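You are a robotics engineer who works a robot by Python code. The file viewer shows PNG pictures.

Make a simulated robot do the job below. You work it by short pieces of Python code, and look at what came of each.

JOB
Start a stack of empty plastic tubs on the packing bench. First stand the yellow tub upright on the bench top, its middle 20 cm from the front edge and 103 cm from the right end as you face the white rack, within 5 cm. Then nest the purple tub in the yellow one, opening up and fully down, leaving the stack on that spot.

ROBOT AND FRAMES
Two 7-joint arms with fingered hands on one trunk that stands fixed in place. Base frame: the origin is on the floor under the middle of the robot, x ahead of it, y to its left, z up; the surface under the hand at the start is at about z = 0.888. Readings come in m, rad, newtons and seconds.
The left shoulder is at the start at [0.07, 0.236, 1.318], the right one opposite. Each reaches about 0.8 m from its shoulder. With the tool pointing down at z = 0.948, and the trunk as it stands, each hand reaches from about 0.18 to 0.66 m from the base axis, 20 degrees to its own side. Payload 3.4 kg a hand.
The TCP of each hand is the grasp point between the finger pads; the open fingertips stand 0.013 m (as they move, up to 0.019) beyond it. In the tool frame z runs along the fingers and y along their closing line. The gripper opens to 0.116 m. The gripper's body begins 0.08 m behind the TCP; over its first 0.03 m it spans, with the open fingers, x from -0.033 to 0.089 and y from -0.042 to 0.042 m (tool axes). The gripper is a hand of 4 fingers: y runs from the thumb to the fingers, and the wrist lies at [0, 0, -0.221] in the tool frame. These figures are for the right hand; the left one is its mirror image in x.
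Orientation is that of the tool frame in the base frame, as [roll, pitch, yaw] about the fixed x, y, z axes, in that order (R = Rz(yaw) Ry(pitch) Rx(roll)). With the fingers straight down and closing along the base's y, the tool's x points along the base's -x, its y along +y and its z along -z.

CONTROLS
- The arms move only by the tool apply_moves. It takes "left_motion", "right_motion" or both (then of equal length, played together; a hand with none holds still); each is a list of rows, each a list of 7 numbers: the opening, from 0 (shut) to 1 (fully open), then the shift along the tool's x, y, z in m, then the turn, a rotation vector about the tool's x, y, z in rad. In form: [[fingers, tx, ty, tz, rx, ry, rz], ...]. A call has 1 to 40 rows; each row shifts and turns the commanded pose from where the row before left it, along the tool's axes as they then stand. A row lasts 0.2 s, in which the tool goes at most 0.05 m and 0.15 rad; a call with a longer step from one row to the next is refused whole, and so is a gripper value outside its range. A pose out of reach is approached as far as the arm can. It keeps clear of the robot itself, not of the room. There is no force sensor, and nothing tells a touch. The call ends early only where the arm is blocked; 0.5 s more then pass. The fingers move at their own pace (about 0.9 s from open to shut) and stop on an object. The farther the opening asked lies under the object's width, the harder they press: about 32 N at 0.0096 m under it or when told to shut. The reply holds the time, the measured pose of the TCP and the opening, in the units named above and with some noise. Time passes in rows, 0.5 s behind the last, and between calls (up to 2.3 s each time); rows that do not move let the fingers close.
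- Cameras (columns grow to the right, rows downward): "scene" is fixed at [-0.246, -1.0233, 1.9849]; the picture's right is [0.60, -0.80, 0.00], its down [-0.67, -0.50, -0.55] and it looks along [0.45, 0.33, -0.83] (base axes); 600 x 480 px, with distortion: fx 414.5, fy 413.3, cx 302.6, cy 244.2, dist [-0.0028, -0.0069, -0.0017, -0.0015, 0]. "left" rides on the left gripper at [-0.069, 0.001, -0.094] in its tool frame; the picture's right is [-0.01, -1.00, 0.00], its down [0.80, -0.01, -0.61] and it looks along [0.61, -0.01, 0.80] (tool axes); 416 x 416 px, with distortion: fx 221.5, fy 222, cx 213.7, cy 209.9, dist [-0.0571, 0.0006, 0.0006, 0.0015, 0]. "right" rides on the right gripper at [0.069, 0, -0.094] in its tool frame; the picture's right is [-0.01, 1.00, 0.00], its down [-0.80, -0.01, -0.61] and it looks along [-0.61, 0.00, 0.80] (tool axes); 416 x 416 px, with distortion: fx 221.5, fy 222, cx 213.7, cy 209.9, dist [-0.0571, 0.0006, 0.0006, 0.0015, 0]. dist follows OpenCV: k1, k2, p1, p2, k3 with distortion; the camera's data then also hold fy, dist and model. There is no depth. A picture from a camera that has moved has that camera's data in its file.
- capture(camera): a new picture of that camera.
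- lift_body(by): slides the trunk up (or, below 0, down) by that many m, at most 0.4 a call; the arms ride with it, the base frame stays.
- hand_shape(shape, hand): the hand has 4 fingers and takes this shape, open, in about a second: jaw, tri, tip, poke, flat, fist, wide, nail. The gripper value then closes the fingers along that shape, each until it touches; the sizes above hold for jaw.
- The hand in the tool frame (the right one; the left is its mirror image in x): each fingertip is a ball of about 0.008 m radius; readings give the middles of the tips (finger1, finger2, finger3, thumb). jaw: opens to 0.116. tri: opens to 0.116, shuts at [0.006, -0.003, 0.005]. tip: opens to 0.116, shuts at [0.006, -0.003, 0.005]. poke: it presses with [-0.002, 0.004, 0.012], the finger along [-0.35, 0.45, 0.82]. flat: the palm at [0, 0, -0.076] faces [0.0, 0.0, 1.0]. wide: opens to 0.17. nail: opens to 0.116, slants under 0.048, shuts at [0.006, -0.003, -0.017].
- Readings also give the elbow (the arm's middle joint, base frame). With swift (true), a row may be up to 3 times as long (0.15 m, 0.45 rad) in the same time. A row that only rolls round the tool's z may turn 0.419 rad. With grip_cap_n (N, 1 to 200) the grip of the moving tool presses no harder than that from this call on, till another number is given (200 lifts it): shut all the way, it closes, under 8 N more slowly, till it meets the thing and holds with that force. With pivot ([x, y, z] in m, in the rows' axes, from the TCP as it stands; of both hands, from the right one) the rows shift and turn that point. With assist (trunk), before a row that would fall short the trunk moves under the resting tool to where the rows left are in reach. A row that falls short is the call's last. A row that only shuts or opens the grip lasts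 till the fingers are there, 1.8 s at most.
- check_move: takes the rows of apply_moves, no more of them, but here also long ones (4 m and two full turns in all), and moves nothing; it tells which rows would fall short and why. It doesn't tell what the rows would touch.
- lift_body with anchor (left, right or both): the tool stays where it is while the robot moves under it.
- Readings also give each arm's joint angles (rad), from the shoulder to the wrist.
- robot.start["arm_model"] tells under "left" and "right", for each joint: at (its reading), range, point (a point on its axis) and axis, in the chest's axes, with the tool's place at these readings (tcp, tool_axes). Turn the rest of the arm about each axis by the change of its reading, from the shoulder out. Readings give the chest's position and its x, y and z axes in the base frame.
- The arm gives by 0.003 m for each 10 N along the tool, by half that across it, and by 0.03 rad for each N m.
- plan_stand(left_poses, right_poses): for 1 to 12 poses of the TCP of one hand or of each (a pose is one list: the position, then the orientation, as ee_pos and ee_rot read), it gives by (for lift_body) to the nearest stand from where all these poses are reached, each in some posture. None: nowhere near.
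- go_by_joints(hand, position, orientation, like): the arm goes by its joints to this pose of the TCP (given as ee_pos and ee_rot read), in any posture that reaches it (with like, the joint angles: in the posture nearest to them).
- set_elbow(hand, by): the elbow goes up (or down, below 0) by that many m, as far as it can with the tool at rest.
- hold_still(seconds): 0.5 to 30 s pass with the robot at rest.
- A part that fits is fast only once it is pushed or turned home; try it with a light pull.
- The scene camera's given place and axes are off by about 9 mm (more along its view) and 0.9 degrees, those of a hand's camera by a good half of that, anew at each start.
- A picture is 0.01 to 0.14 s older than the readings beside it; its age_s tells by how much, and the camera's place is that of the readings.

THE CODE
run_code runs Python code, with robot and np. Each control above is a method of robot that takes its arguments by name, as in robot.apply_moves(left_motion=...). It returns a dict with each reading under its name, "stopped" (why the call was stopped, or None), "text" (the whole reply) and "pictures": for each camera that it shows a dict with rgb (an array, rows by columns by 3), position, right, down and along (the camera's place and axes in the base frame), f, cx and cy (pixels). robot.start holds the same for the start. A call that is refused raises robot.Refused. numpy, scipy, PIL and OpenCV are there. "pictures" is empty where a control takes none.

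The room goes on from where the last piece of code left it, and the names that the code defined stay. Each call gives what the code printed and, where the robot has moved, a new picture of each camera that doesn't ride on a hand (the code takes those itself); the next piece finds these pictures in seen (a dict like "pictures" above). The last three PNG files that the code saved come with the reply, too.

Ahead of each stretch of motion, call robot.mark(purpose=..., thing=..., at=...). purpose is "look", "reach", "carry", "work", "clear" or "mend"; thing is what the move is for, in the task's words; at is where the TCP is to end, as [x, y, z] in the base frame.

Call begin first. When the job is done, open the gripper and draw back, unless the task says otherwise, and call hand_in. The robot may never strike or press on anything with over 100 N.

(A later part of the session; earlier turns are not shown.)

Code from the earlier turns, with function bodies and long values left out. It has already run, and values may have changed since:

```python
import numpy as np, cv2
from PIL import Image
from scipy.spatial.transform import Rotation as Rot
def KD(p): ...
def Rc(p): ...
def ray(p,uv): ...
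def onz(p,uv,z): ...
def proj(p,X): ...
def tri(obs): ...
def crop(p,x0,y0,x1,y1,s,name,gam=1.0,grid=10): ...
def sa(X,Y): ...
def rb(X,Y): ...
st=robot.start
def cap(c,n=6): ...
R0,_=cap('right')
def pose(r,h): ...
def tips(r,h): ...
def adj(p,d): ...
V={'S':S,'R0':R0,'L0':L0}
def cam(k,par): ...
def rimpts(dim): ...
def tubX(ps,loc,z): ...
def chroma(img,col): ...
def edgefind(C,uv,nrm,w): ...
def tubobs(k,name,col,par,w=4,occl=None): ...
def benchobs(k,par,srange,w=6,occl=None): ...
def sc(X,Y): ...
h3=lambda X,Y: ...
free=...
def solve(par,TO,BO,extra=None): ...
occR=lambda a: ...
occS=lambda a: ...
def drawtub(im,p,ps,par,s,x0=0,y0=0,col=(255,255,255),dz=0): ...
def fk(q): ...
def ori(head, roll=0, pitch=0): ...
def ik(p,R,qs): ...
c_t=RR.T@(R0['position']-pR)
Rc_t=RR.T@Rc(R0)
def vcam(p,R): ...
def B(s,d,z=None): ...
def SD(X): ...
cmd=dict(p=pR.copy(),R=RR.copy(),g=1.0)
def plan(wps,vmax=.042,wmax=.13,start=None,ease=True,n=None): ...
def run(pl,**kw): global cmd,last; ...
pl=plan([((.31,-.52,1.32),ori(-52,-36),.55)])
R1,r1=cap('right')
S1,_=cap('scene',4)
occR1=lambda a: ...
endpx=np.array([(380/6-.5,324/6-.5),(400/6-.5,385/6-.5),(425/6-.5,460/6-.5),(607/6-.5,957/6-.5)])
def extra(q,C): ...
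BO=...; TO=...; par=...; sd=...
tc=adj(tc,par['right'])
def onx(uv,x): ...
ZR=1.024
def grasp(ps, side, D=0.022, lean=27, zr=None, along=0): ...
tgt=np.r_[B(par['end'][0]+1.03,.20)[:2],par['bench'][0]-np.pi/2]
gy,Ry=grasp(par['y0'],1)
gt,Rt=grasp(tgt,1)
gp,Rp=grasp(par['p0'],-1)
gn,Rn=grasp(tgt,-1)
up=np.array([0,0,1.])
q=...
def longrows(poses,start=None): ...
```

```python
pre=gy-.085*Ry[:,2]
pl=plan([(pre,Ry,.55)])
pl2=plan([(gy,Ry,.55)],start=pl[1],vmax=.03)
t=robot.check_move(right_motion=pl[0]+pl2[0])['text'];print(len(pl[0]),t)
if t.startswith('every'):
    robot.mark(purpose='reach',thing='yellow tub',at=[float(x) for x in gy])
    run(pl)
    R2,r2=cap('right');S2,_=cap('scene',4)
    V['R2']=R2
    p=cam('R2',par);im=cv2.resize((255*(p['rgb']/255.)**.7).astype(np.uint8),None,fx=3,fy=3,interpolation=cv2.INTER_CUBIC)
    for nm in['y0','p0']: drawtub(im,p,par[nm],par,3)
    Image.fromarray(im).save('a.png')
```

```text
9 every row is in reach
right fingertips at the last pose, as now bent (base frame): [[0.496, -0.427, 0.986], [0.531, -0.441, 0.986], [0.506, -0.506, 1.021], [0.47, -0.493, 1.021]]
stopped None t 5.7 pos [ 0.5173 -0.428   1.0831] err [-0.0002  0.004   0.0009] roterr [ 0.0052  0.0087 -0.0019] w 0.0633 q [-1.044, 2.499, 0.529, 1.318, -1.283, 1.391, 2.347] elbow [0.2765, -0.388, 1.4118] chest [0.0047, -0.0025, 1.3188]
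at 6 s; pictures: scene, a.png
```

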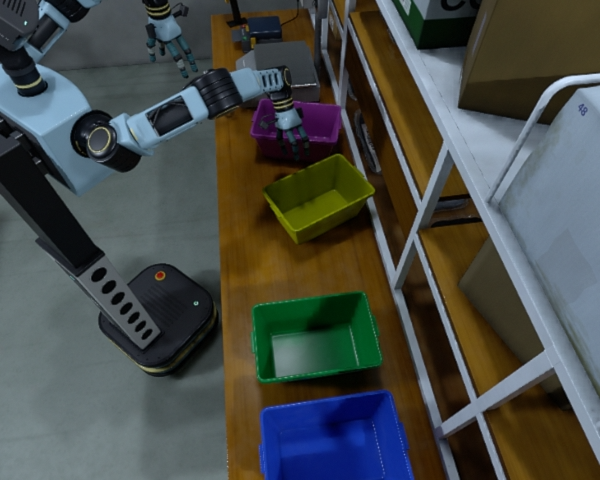

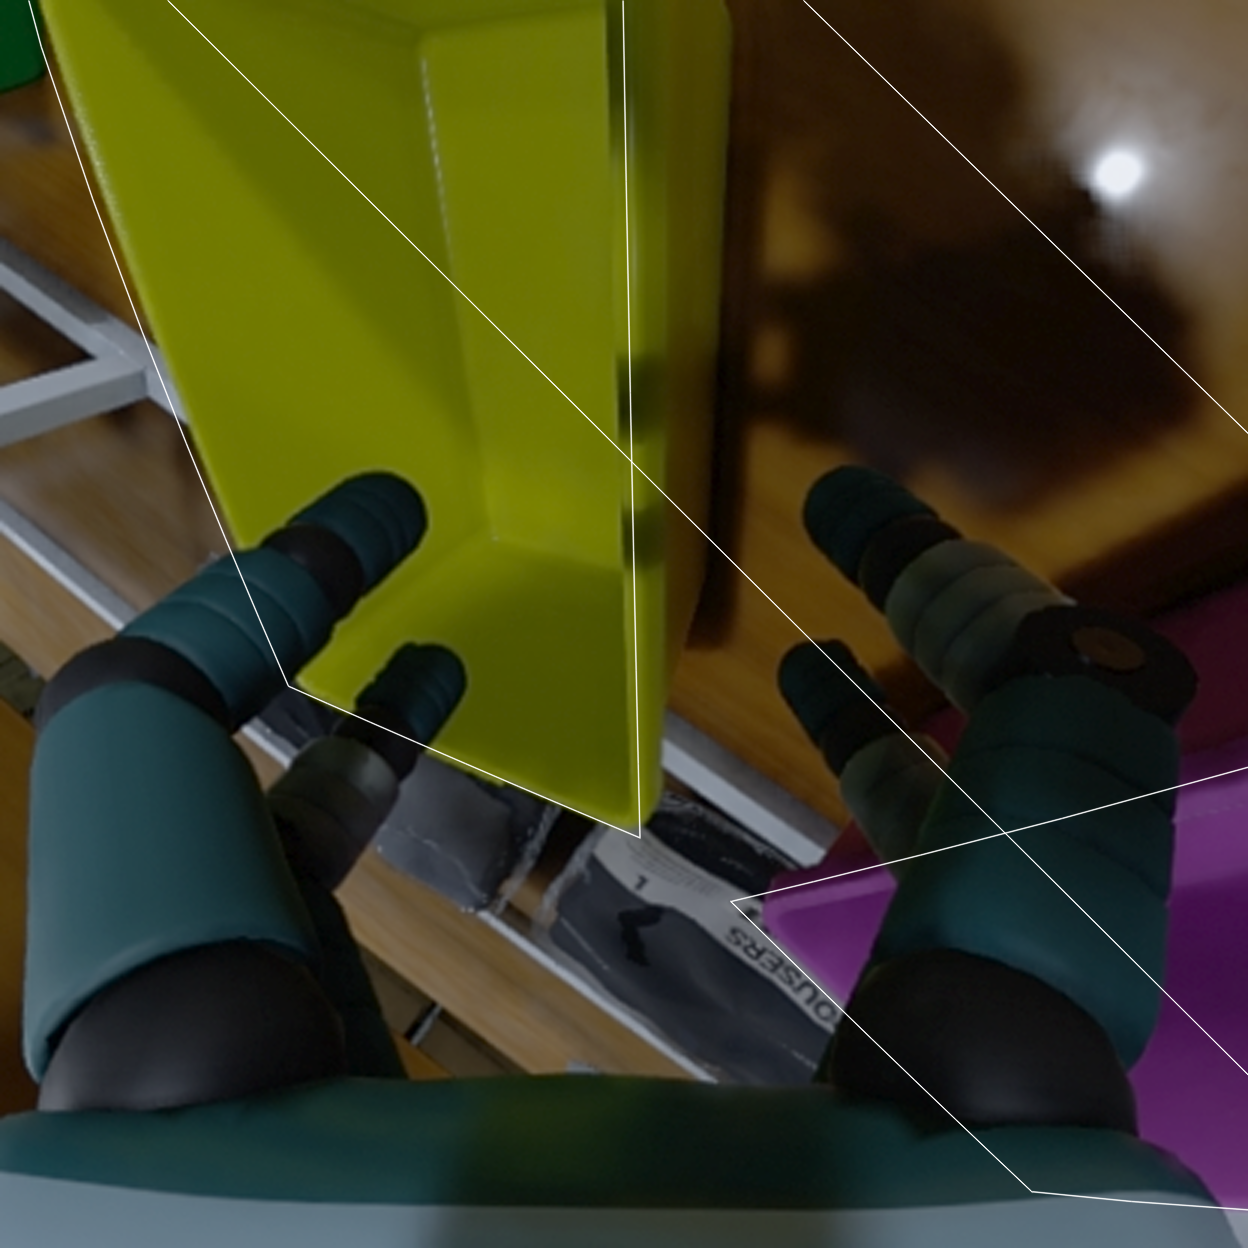

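```python
occR2=lambda a:(a[1]>180 and a[0]<140) or (a[0]>262 and a[1]>150)
for it in range(3):
    TO=TO[:7]+[tubobs('R2','y0','y',par,7 if it==0 else 3,occR2)]
    par,res,sd=solve(par,TO,BO,extra)
    print(len(TO[-1][2]),res.std())
for k in ['scene','right','bench','dim','y0','p0','end']: print(k,par[k],sd[k])
def toloc(ps,X):
    c,s=np.cos(ps[2]),np.sin(ps[2]);X=np.atleast_2d(X);d=X[:,:2]-ps[:2];return np.c_[c*d[:,0]+s*d[:,1],-s*d[:,0]+c*d[:,1],X[:,2]]
p=cam('R2',par);zr=par['bench'][2]+par['dim'][2];print(zr,toloc(par['y0'],p['position']))
print('inner edge',toloc(par['y0'],onz(p,[h3(607,50),h3(613,300),h3(622,520),h3(626,700)],zr)))
print('outer lower edge',toloc(par['y0'],onz(p,[h3(667,50),h3(666,300),h3(665,520),h3(663,700)],zr)))
print('floor',toloc(par['y0'],onz(p,[h3(420,38),h3(495,538)],.891)),'base outer',toloc(par['y0'],onz(p,[h3(730,50),h3(716,400),h3(706,570)],.888)))
print('purple rim',toloc(par['p0'],onz(p,[h3(800,893),h3(880,872),h3(1230,787)],zr)))
crop(R2,180,0,260,140,9,'a.png',.7)
crop(R2,160,190,310,330,8,'b.png',.6)
crop(R1,280,70,416,180,9,'c.png',.8)
```

```text
13 0.6913540934965345
13 0.6640998667417358
13 0.6649429837632923
scene [ 0.0029 -0.0061 -0.028  -0.0012  0.0022 -0.0017] [0.0029 0.0035 0.0047 0.0028 0.0029 0.0021]
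right [ 0.004  -0.0011  0.0008 -0.0001 -0.      0.0034] [0.0013 0.001  0.0009 0.0023 0.0031 0.0022]
bench [0.7807 0.394  0.8874] [0.0024 0.0012 0.0021]
dim [0.3067 0.2048 0.1343 0.015 ] [0.0013 0.0011 0.0023 0.001 ]
y0 [ 0.4739 -0.5532 -0.3748] [0.0012 0.0014 0.0047]
p0 [ 0.7005 -0.2994 -1.0721] [0.0023 0.0019 0.0105]
end [-1.203] [0.0087]
1.0217256075334684 [[-0.0744  0.1776  1.1664]]
inner edge [[-0.0905  0.0966  1.0217]
 [-0.0446  0.0964  1.0217]
 [ 0.0118  0.0971  1.0217]
 [ 0.0798  0.0964  1.0217]]
outer lower edge [[-0.0898  0.1095  1.0217]
 [-0.0455  0.1098  1.0217]
 [ 0.0088  0.1102  1.0217]
 [ 0.0741  0.1103  1.0217]]
floor [[-0.1155 -0.0655  0.891 ]
 [ 0.1218 -0.0645  0.891 ]] base outer [[-0.1029  0.0707  0.888 ]
 [ 0.0206  0.0723  0.888 ]
 [ 0.1094  0.0719  0.888 ]]
purple rim [[ 0.1202 -0.0985  1.0217]
 [ 0.0835 -0.0993  1.0217]
 [-0.016  -0.0979  1.0217]]
at 6 s; pictures: a.png, b.png, c.png
```

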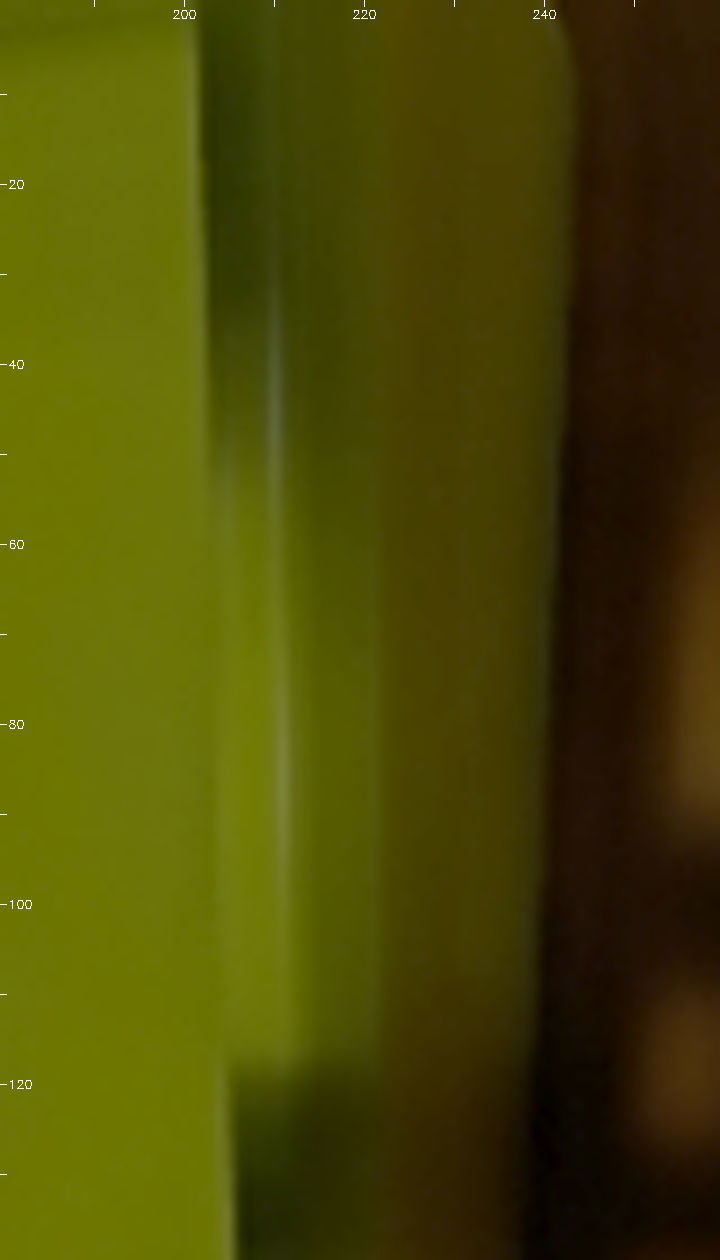

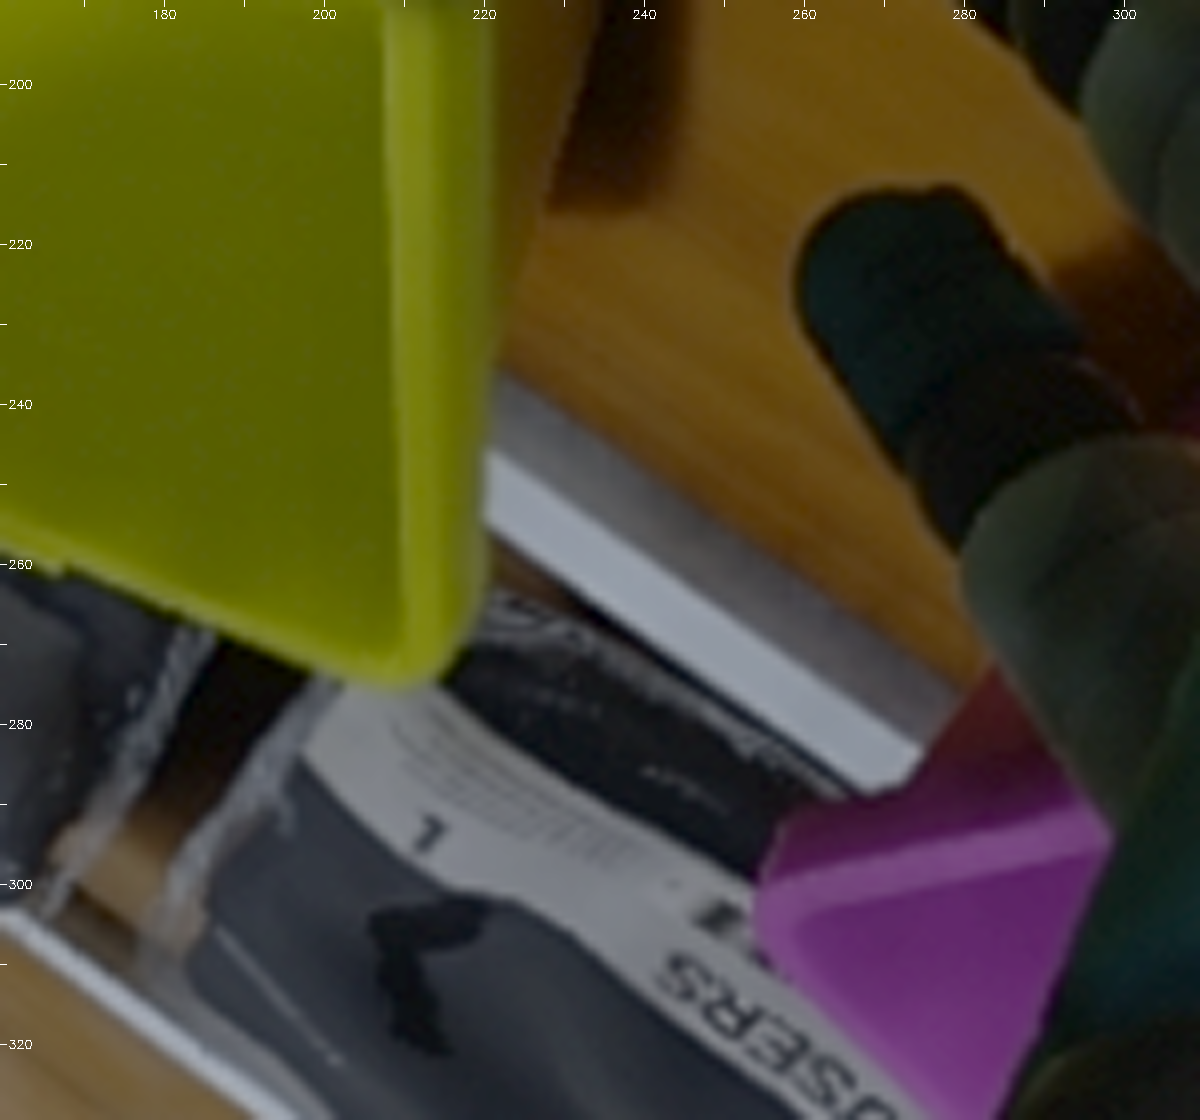

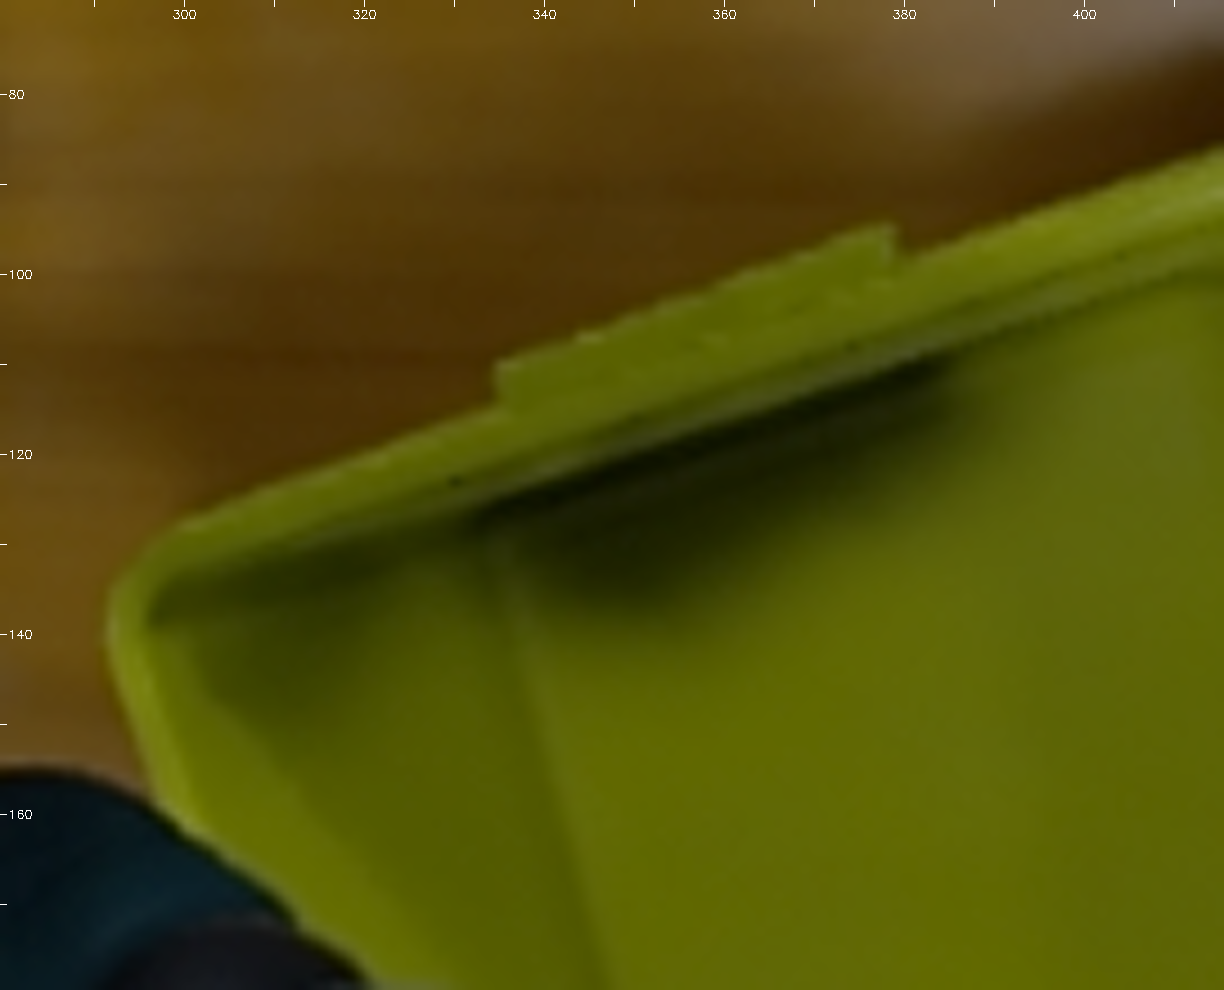

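```python
ZR=1.022
def grasp(ps,side,D=.023,lean=27,zr=None,along=0):
    R=ori(np.degrees(ps[2]),-side*lean)
    X=tubX(ps,np.array([[along,side*(.0977-D*.2)]]),(zr or ZR)-D)[0]
    return X-.005*R[:,2],R
gy,Ry=grasp(par['y0'],1)
print(gy, R2['position']-vcam(cmd['p'],cmd['R'])['position'])
pl=plan([(gy,Ry,.45)],vmax=.03)
rows=pl[0]+[[.45,0,0,0,0,0,0],[0,0,0,0,0,0,0],[0,0,0,0,0,0,0]];pl[1]['g']=0
robot.mark(purpose='reach',thing='yellow tub',at=[float(x) for x in gy])
run((rows,pl[1]))
print(last['right_fingertips'])
R3,r3=cap('right');S3,_=cap('scene',4)
crop(R3,0,0,416,416,3,'a.png',.7,20)
crop(S3,230,80,400,260,6,'b.png',.7)
```

```text
[ 0.5088 -0.4644  1.0035] [-0.0002  0.0014  0.0023]
stopped None t 7.0 pos [ 0.5063 -0.4585  1.0092] err [-0.0025  0.0059  0.0057] roterr [0.0049 0.0024 0.0032] w 0.0519 q [-1.155, 2.559, 0.349, 1.26, -1.194, 1.154, 2.321] elbow [0.298, -0.3775, 1.3883] chest [0.0033, -0.0025, 1.319]
[[0.0192, 0.0328, 0.0049], [-0.0197, 0.0342, 0.0035], [-0.0188, -0.0326, 0.0042], [0.0189, -0.0347, 0.0052]]
at 7 s; pictures: scene, a.png, b.png
```

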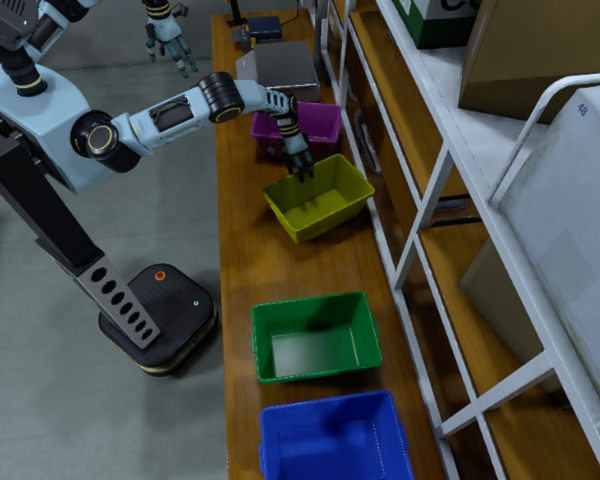

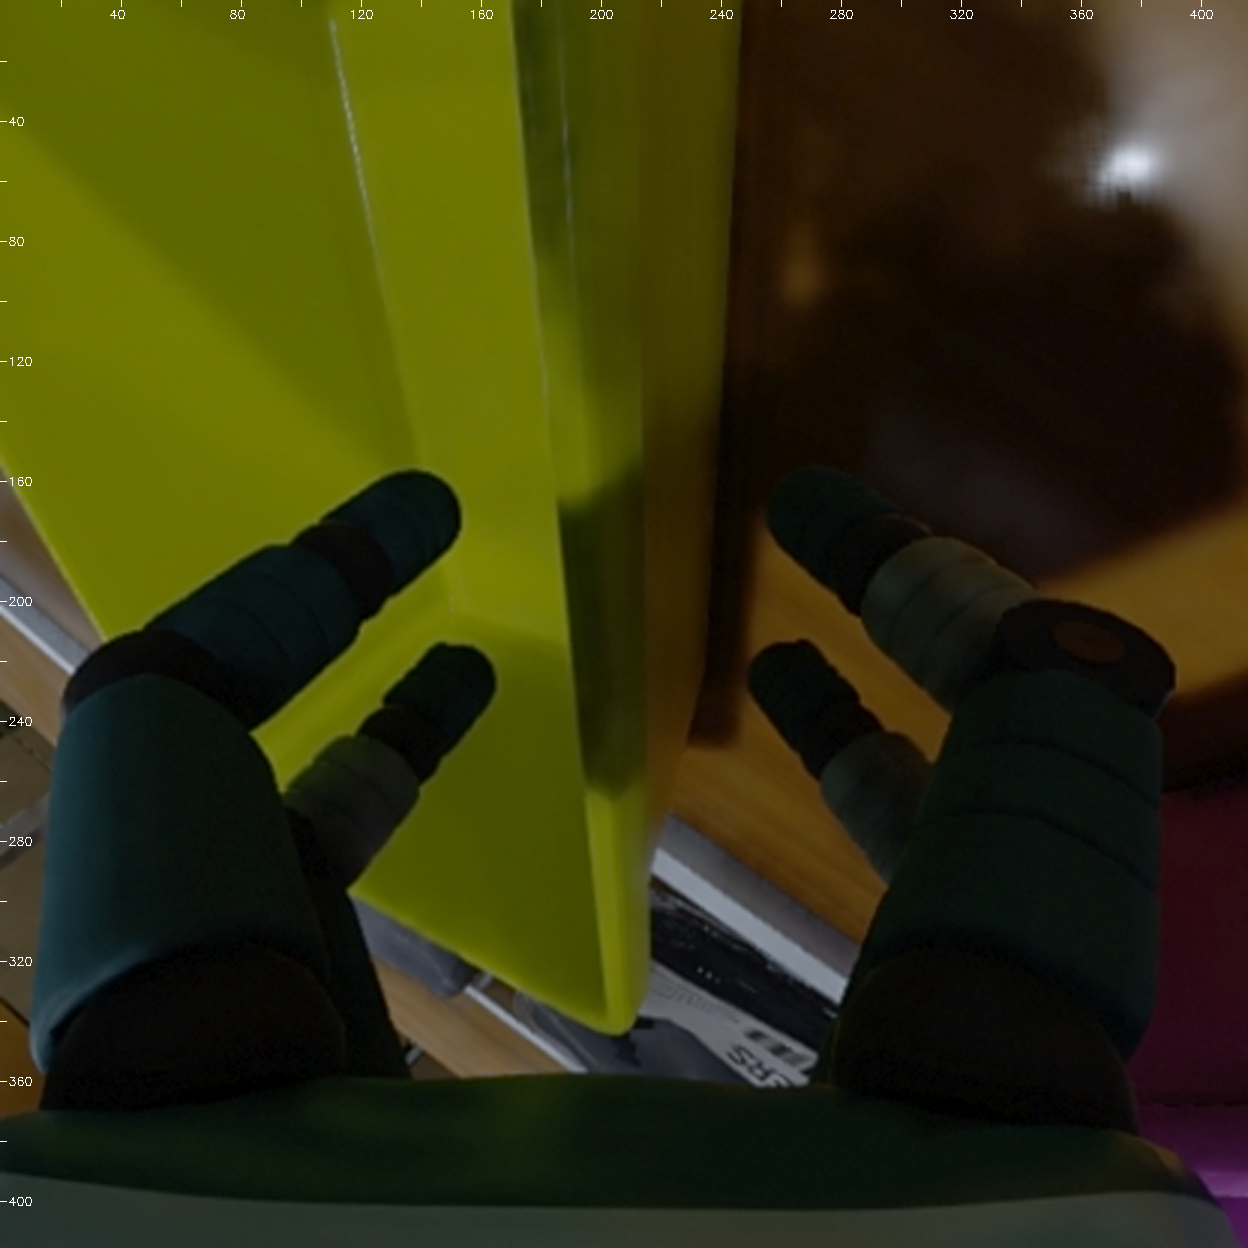

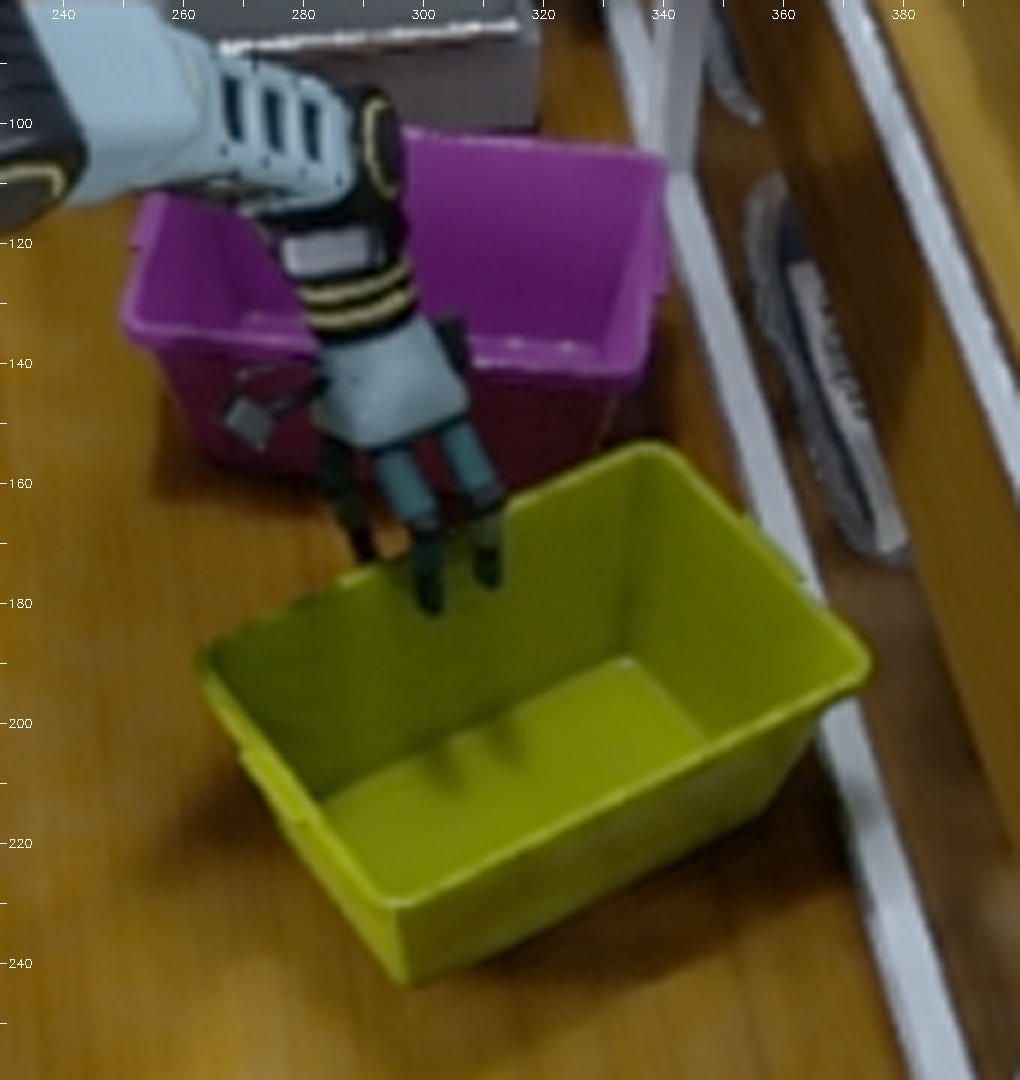

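```python
print(last['text']);print(r3['text'])
pm,Rm=pose(last,'right')
cmd=dict(p=pm,R=Rm,g=.45)
print(robot.check_move(right_motion=longrows([(gy,Ry)]))['text'])
```

```text
time_s: 7.0
left_ee_pos: [0.4033, -0.0815, 1.3108]
left_ee_rot: [3.14, -0.002, 3.141]
left_gripper_width: 0.1158
left_shape: jaw
left_fingertips: [[-0.0192, 0.0656, 0.0052], [0.0186, 0.0656, 0.0045], [0.0183, -0.0661, 0.0047], [-0.019, -0.0651, 0.0046]]
left_joint angles: [2.018, -0.037, -1.4, 1.232, -1.187, 1.848, -0.209]
left_elbow: [0.3146, 0.1992, 1.441]
right_ee_pos: [0.5063, -0.4585, 1.0092]
right_ee_rot: [-2.674, -0.004, 2.77]
right_gripper_width: 0.0519
right_shape: jaw
right_fingertips: [[0.0192, 0.0328, 0.0049], [-0.0197, 0.0342, 0.0035], [-0.0188, -0.0326, 0.0042], [0.0189, -0.0347, 0.0052]]
right_joint angles: [-1.155, 2.559, 0.349, 1.26, -1.194, 1.154, 2.321]
right_elbow: [0.298, -0.3775, 1.3883]
right hand out of reach, approached as far as the arm can: row 4 (row 4: joint 1, 2 at its end (1 is at the shoulder); short by 0.006 m and 0.0 rad)
right joints allow a turn about the tool's z of: [0.698, -5.236]
trunk travel left (down, up): [-0.825, 0.115]
chest position: [0.0033, -0.0025, 1.319]
chest axes: [[1.0, 0.0, -0.003], [0.0, 1.0, 0.0015], [0.003, -0.0015, 1.0]]
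taken
right hand would fall short: row 1 (row 1: joint 1, 2 at its end (1 is at the shoulder); short by 0.006 m and 0.0 rad; another posture of the arm reaches the last pose; with assist the robot looks for a place from which the rows are in reach)
right fingertips at the last pose, as now bent (base frame): [[0.502, -0.433, 0.986], [0.538, -0.446, 0.986], [0.515, -0.501, 1.016], [0.48, -0.489, 1.016]]
at 7 s; pictures: scene
```

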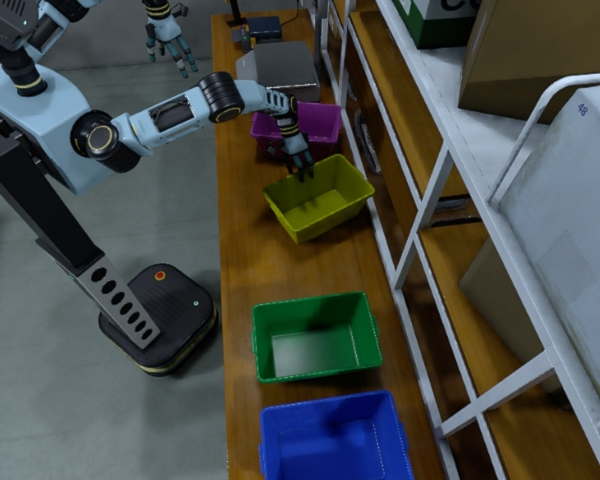

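```python
tgt=np.r_[B(par['end'][0]+1.03,.20)[:2],par['bench'][0]-np.pi/2];print('target',tgt)
gt,Rt=grasp(tgt,1);gp,Rp=grasp(par['p0'],-1);gn,Rn=grasp(tgt,-1)
CH0=np.array(st['chest position'])
for dz in [0,-.06,-.10,-.14]:
    CH=CH0+[0,0,dz];q=np.array(last['right_joint angles']);print('dz',dz)
    for nm,p,R in [('y',gy,Ry),('t',gt,Rt),('t+',gt-.1*Rt[:,2],Rt),('prep',gp-.09*Rp[:,2],Rp),('p',gp,Rp),('p+',gp+up*.17,Rp),('mid',(gp+gn)/2+up*.18,Rp),('n+',gn+up*.17,Rn),('n',gn+up*.015,Rn)]:
        q,e=ik(p,R,q);print(' ',nm,q.round(2),round(e,3),'elbow',fk(q)[2][3].round(2))
print(robot.check_move(right_motion=[[.45,0,0,0,0,0,0]])['text'],tips(last,'right'))
```

```text
target [ 0.2952 -0.5437 -0.7901]
dz 0
  y [-1.1   2.52  0.32  1.34 -1.23  1.11  2.34] 1.815 elbow [ 0.28 -0.39  1.4 ]
  t [-0.83  2.38  0.02  1.73 -1.21  1.08  2.76] 0.001 elbow [ 0.24 -0.42  1.43]
  t+ [-0.66  2.45  0.1   1.72 -1.08  1.29  2.7 ] 0.0 elbow [ 0.22 -0.41  1.47]
  prep [-0.87  2.21  0.41  1.51 -0.87  0.64  2.72] 0.0 elbow [ 0.22 -0.45  1.41]
  p [-1.1   2.52  0.25  1.32 -0.24  0.42  2.32] 0.74 elbow [ 0.28 -0.39  1.4 ]
  p+ [-0.72  2.52  0.23  1.34 -0.39  0.76  2.53] 0.0 elbow [ 0.24 -0.39  1.47]
  mid [ 0.11  2.39 -0.61  1.83 -0.32  0.78  2.09] 0.001 elbow [ 0.07 -0.43  1.51]
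  n+ [ 0.54  2.36 -1.26  1.52 -0.32  1.25  1.3 ] 0.001 elbow [-0.01 -0.45  1.47]
  n [ 0.56  2.06 -1.52  1.47 -0.3   0.95  1.14] 0.0 elbow [ 0.02 -0.49  1.41]
dz -0.06
  y [-1.04  2.52  0.38  1.28 -1.21  1.26  2.27] 0.0 elbow [ 0.28 -0.39  1.35]
  t [-0.61  2.35 -0.01  1.79 -1.19  1.22  2.71] 0.001 elbow [ 0.2  -0.43  1.4 ]
  t+ [-0.51  2.45  0.11  1.72 -1.04  1.44  2.65] 0.0 elbow [ 0.2  -0.41  1.43]
  prep [-0.71  2.23  0.38  1.52 -0.83  0.77  2.73] 0.0 elbow [ 0.2  -0.45  1.37]
  p [-1.05  2.35  0.5   1.34 -0.76  0.62  2.67] 0.0 elbow [ 0.26 -0.42  1.34]
  p+ [-0.73  2.37  0.53  1.28 -0.73  0.99  2.72] 0.0 elbow [ 0.23 -0.41  1.4 ]
  mid [ 0.29  2.31 -0.52  1.77 -0.54  1.    2.31] 0.001 elbow [ 0.04 -0.45  1.43]
  n+ [ 0.73  2.35 -1.13  1.46 -0.52  1.45  1.5 ] 0.001 elbow [-0.04 -0.45  1.4 ]
  n [ 0.79  2.18 -1.48  1.53 -0.53  1.1   1.34] 0.0 elbow [-0.02 -0.48  1.35]
dz -0.1
  y [-0.94  2.52  0.36  1.3  -1.19  1.33  2.23] 0.0 elbow [ 0.27 -0.39  1.33]
  t [-0.49  2.38 -0.05  1.81 -1.14  1.29  2.66] 0.001 elbow [ 0.19 -0.43  1.38]
  t+ [-0.42  2.48  0.09  1.69 -0.99  1.51  2.59] 0.0 elbow [ 0.19 -0.4   1.4 ]
  prep [-0.62  2.26  0.35  1.49 -0.77  0.84  2.71] 0.0 elbow [ 0.2  -0.44  1.35]
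  p [-0.93  2.36  0.45  1.36 -0.71  0.68  2.67] 0.0 elbow [ 0.25 -0.42  1.32]
  p+ [-0.67  2.43  0.51  1.2  -0.65  1.07  2.69] 0.0 elbow [ 0.22 -0.4   1.37]
  mid [ 0.31  2.32 -0.44  1.7  -0.55  1.12  2.35] 0.001 elbow [ 0.04 -0.44  1.39]
  n+ [ 0.75  2.35 -1.03  1.39 -0.55  1.57  1.56] 0.001 elbow [-0.04 -0.45  1.36]
  n [ 0.83  2.23 -1.4   1.54 -0.58  1.2   1.42] 0.0 elbow [-0.03 -0.47  1.32]
dz -0.14
  y [-0.86  2.52  0.36  1.29 -1.17  1.4   2.19] 0.0 elbow [ 0.26 -0.39  1.31]
  t [-0.38  2.39 -0.05  1.81 -1.11  1.38  2.61] 0.001 elbow [ 0.17 -0.42  1.35]
  t+ [-0.36  2.51  0.1   1.65 -0.96  1.6   2.54] 0.0 elbow [ 0.17 -0.4   1.38]
  prep [-0.55  2.3   0.35  1.45 -0.72  0.93  2.7 ] 0.0 elbow [ 0.19 -0.43  1.33]
  p [-0.84  2.38  0.43  1.36 -0.68  0.76  2.67] 0.0 elbow [ 0.24 -0.42  1.3 ]
  p+ [-0.65  2.48  0.51  1.1  -0.6   1.17  2.67] 0.0 elbow [ 0.22 -0.39  1.34]
  mid [ 0.31  2.3  -0.34  1.61 -0.57  1.24  2.4 ] 0.001 elbow [ 0.04 -0.44  1.35]
  n+ [ 0.76  2.32 -0.9   1.3  -0.6   1.7   1.63] 0.001 elbow [-0.03 -0.45  1.31]
  n [ 0.88  2.27 -1.32  1.53 -0.63  1.32  1.49] 0.0 elbow [-0.05 -0.46  1.28]
every row is in reach
right fingertips at the last pose, as now bent (base frame): [[0.499, -0.427, 0.992], [0.535, -0.44, 0.992], [0.513, -0.495, 1.022], [0.477, -0.483, 1.021]] [[ 0.4982 -0.4263  0.9901]
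 [ 0.5351 -0.4387  0.9906]
 [ 0.5126 -0.4942  1.0201]
 [ 0.4766 -0.4827  1.0203]]
at 7 s; pictures: scene
```

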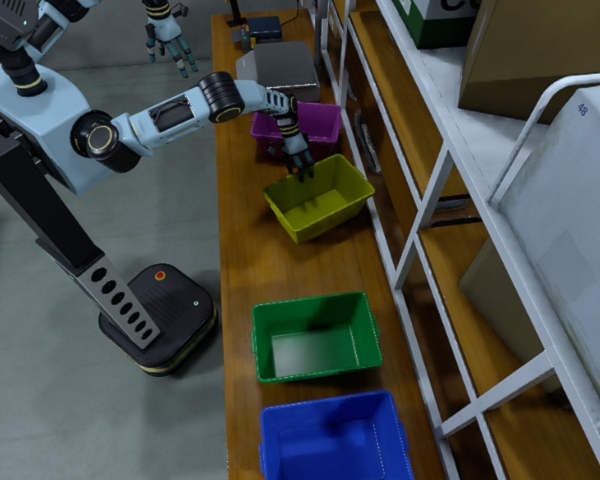

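```python
robot.mark(purpose='reach',thing='yellow tub',at=[float(x) for x in gy])
last=robot.lift_body(by=-.10,anchor='right');print(last['text'])
CH=CH0+[0,0,-.1]
import re,ast
def cmdpose(r):
    # commanded position from check_move's fingertips of a null row
    t=robot.check_move(right_motion=[[cmd['g'],0,0,0,0,0,0]])['text']
    T=np.array(ast.literal_eval(t[t.index('[['):t.index(']]')+2]));p,R=pose(r,'right')
    return T.mean(0)-R@np.array(r['right_fingertips']).mean(0)
print(cmdpose(last),pose(last,'right')[0],gy)
```

```text
time_s: 9.0
left_ee_pos: [0.4043, -0.0798, 1.2119]
left_ee_rot: [3.14, -0.002, 3.141]
left_gripper_width: 0.1158
left_shape: jaw
left_fingertips: [[-0.0192, 0.0656, 0.0052], [0.0186, 0.0656, 0.0045], [0.0183, -0.0661, 0.0047], [-0.019, -0.0651, 0.0046]]
left_joint angles: [2.014, -0.033, -1.401, 1.237, -1.19, 1.845, -0.209]
left_elbow: [0.3137, 0.1979, 1.3401]
right_ee_pos: [0.5098, -0.4588, 1.0101]
right_ee_rot: [-2.674, -0.004, 2.77]
right_gripper_width: 0.0519
right_shape: jaw
right_fingertips: [[0.0187, 0.0342, 0.0032], [-0.0197, 0.0342, 0.0035], [-0.019, -0.0332, 0.004], [0.0189, -0.0347, 0.0052]]
right_joint angles: [-0.906, 2.525, 0.34, 1.337, -1.169, 1.328, 2.251]
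right_elbow: [0.2667, -0.3871, 1.3403]
trunk travel left (down, up): [-0.725, 0.215]
chest position: [0.0024, -0.002, 1.2208]
chest axes: [[1.0, 0.0, -0.0032], [0.0, 1.0, 0.0014], [0.0032, -0.0014, 1.0]]
[ 0.5069 -0.4588  1.0099] [ 0.5098 -0.4588  1.0101] [ 0.5088 -0.4644  1.0035]
at 9 s; pictures: scene
```

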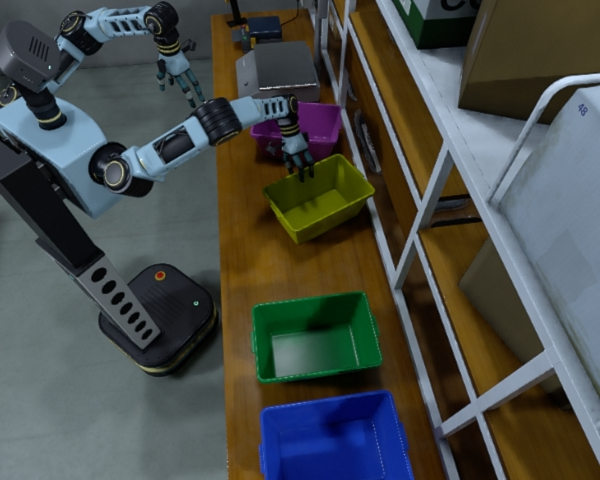

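```python
V['R3']=R3;p=cam('R3',par)
print('inner edge',toloc(par['y0'],onz(p,[h3(517,100),h3(553,460),h3(590,850)],ZR)))
print('lower edge',toloc(par['y0'],onz(p,[h3(640,100),h3(643,460),h3(647,800)],ZR-.014)))
cmd=dict(p=np.array([.5075,-.4588,1.0099]),R=pose(last,'right')[1],g=.45)
pl=plan([(gy,Ry,.35)],n=2)
rows=pl[0]+[[0,0,0,0,0,0,0],[0,0,0,0,0,0,0]];pl[1]['g']=0
run((rows,pl[1]))
print(last['right_fingertips'],[l for l in last['text'].split('\n') if 'reach' in l or 'grip' in l])
R4,r4=cap('right');S4,_=cap('scene',4)
crop(R4,0,0,416,416,3,'a.png',.6,20)
crop(S4,230,80,400,260,6,'b.png',.7)
```

```text
inner edge [[-0.077   0.0967  1.022 ]
 [-0.0383  0.0973  1.022 ]
 [ 0.0482  0.0971  1.022 ]]
lower edge [[-0.0772  0.1035  1.008 ]
 [-0.0341  0.1035  1.008 ]
 [ 0.0437  0.1036  1.008 ]]
stopped None t 12.3 pos [ 0.5094 -0.4638  1.0036] err [0.0006 0.0006 0.0001] roterr [ 0.0051 -0.0052  0.0012] w 0.0008 q [-0.93, 2.478, 0.396, 1.335, -1.234, 1.349, 2.264] elbow [0.2628, -0.3953, 1.3316] chest [0.0035, -0.0026, 1.2182]
[[0.0196, 0.0047, 0.0032], [-0.0197, 0.0063, 0.0043], [-0.0192, -0.006, 0.0046], [0.0193, -0.0063, 0.0023]] ['left_gripper_width: 0.1158', 'right_gripper_width: 0.0008']
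at 12 s; pictures: scene, a.png, b.png
```

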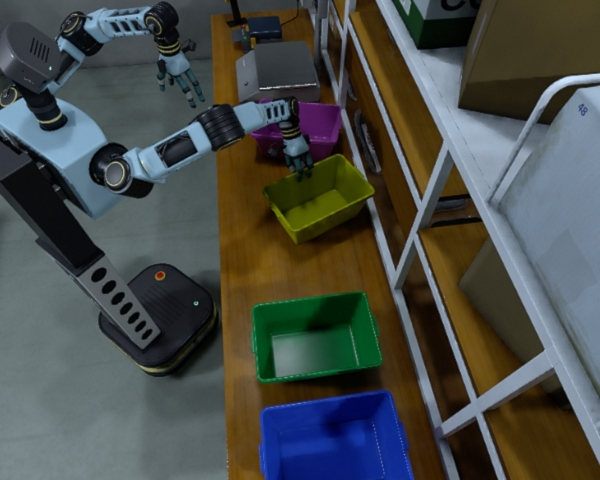

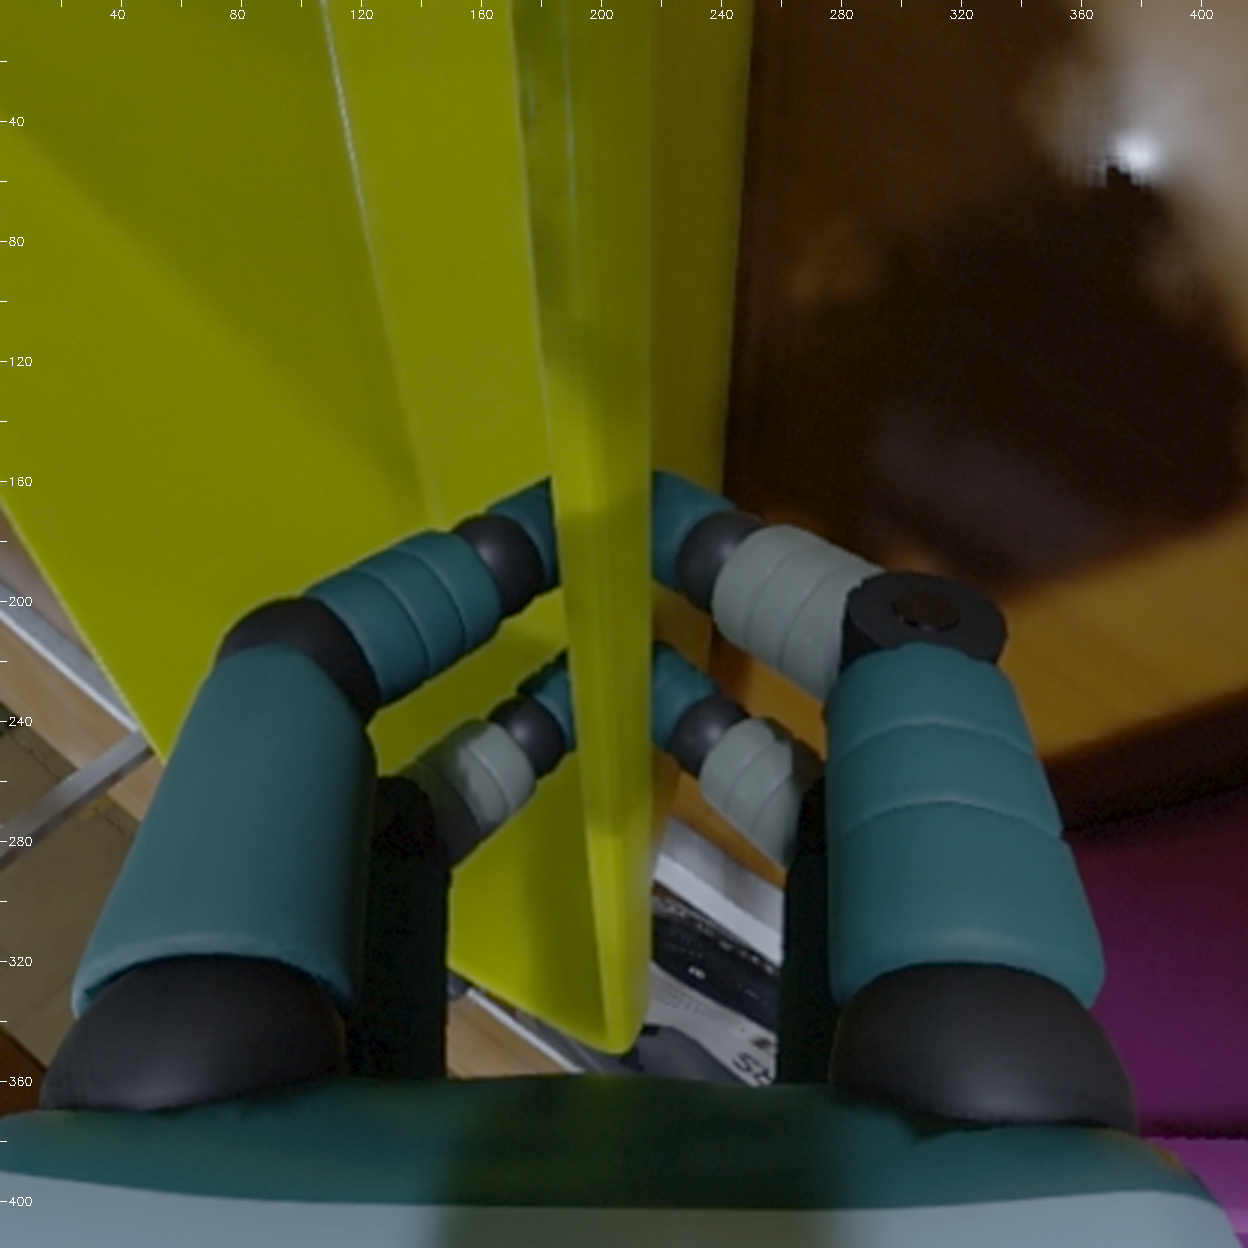

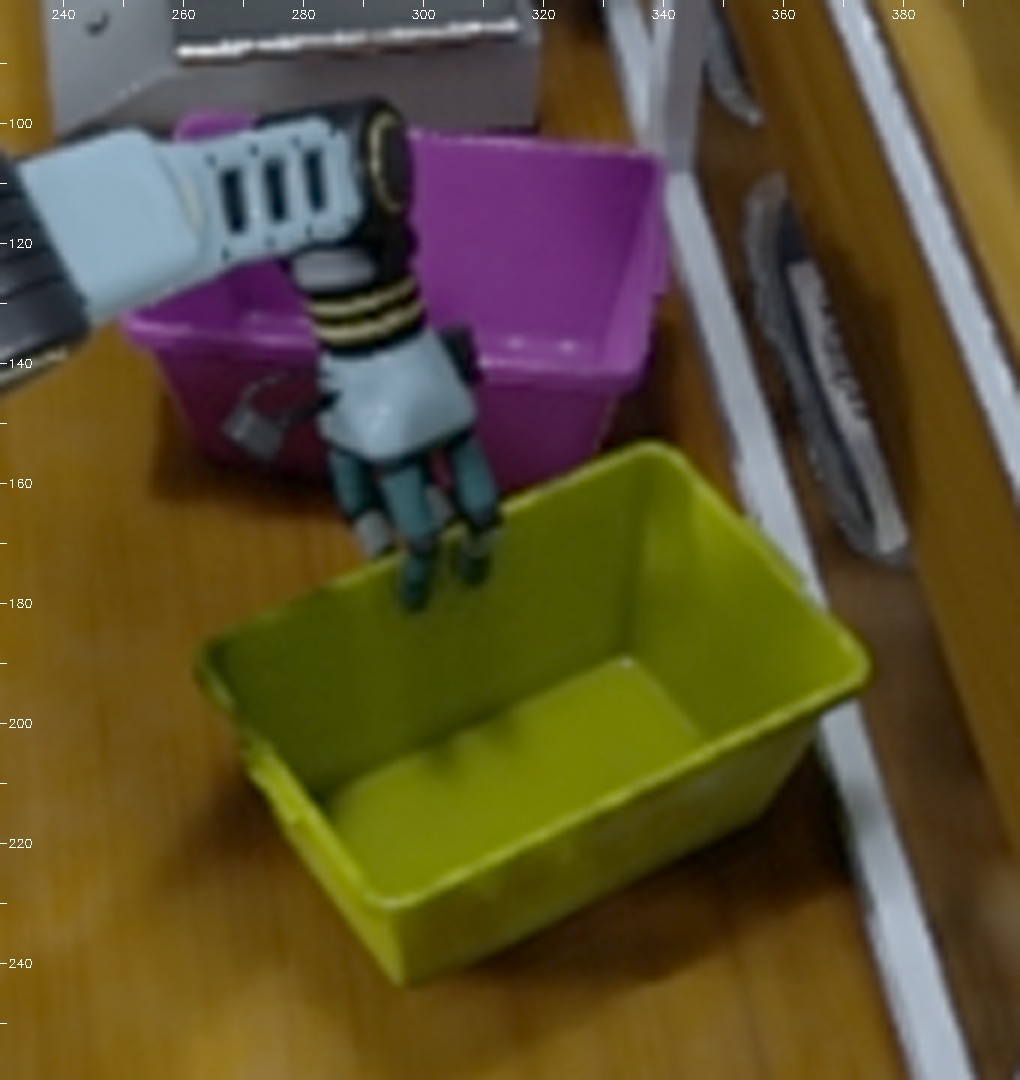

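```python
Rmid=Rot.from_matrix(Ry)*Rot.from_rotvec(.6*Rot.from_matrix(Ry.T@Rt).as_rotvec())
pl=plan([(gy+up*.04+(gt-gy)*.05,Ry,0),(gy+(gt-gy)*.55+up*.06,Rmid.as_matrix(),0),(gt+up*.045,Rt,0)],vmax=.028,wmax=.08)
t=robot.check_move(right_motion=pl[0])['text'];print(len(pl[0]),t)
if t.startswith('every'):
    robot.mark(purpose='carry',thing='yellow tub',at=[float(x) for x in gt])
    run(pl);print(last['right_fingertips'],[l for l in last['text'].split('\n') if 'reach' in l or 'allow' in l])
    R5,r5=cap('right');S5,_=cap('scene',4)
    crop(R5,0,0,416,416,3,'a.png',.6,20)
    crop(S5,210,140,390,320,6,'b.png',.7)
```

```text
8 every row is in reach
right fingertips at the last pose, as now bent (base frame): [[0.351, -0.461, 1.043], [0.378, -0.488, 1.042], [0.371, -0.495, 1.047], [0.344, -0.468, 1.048]]
stopped None t 14.5 pos [ 0.3639 -0.476   1.0481] err [ 0.001   0.0006 -0.0004] roterr [ 0.0054 -0.0097  0.0005] w 0.0017 q [-0.358, 2.14, 0.117, 1.826, -1.309, 1.597, 2.702] elbow [0.1479, -0.4643, 1.3508] chest [0.0028, -0.0018, 1.2186]
[[0.0194, 0.0018, 0.0009], [-0.019, 0.0013, 0.0001], [-0.0195, -0.009, 0.0045], [0.0187, -0.0088, 0.0042]] ["right joints allow a turn about the tool's z of: [0.349, -5.76]"]
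at 14 s; pictures: scene, a.png, b.png
```

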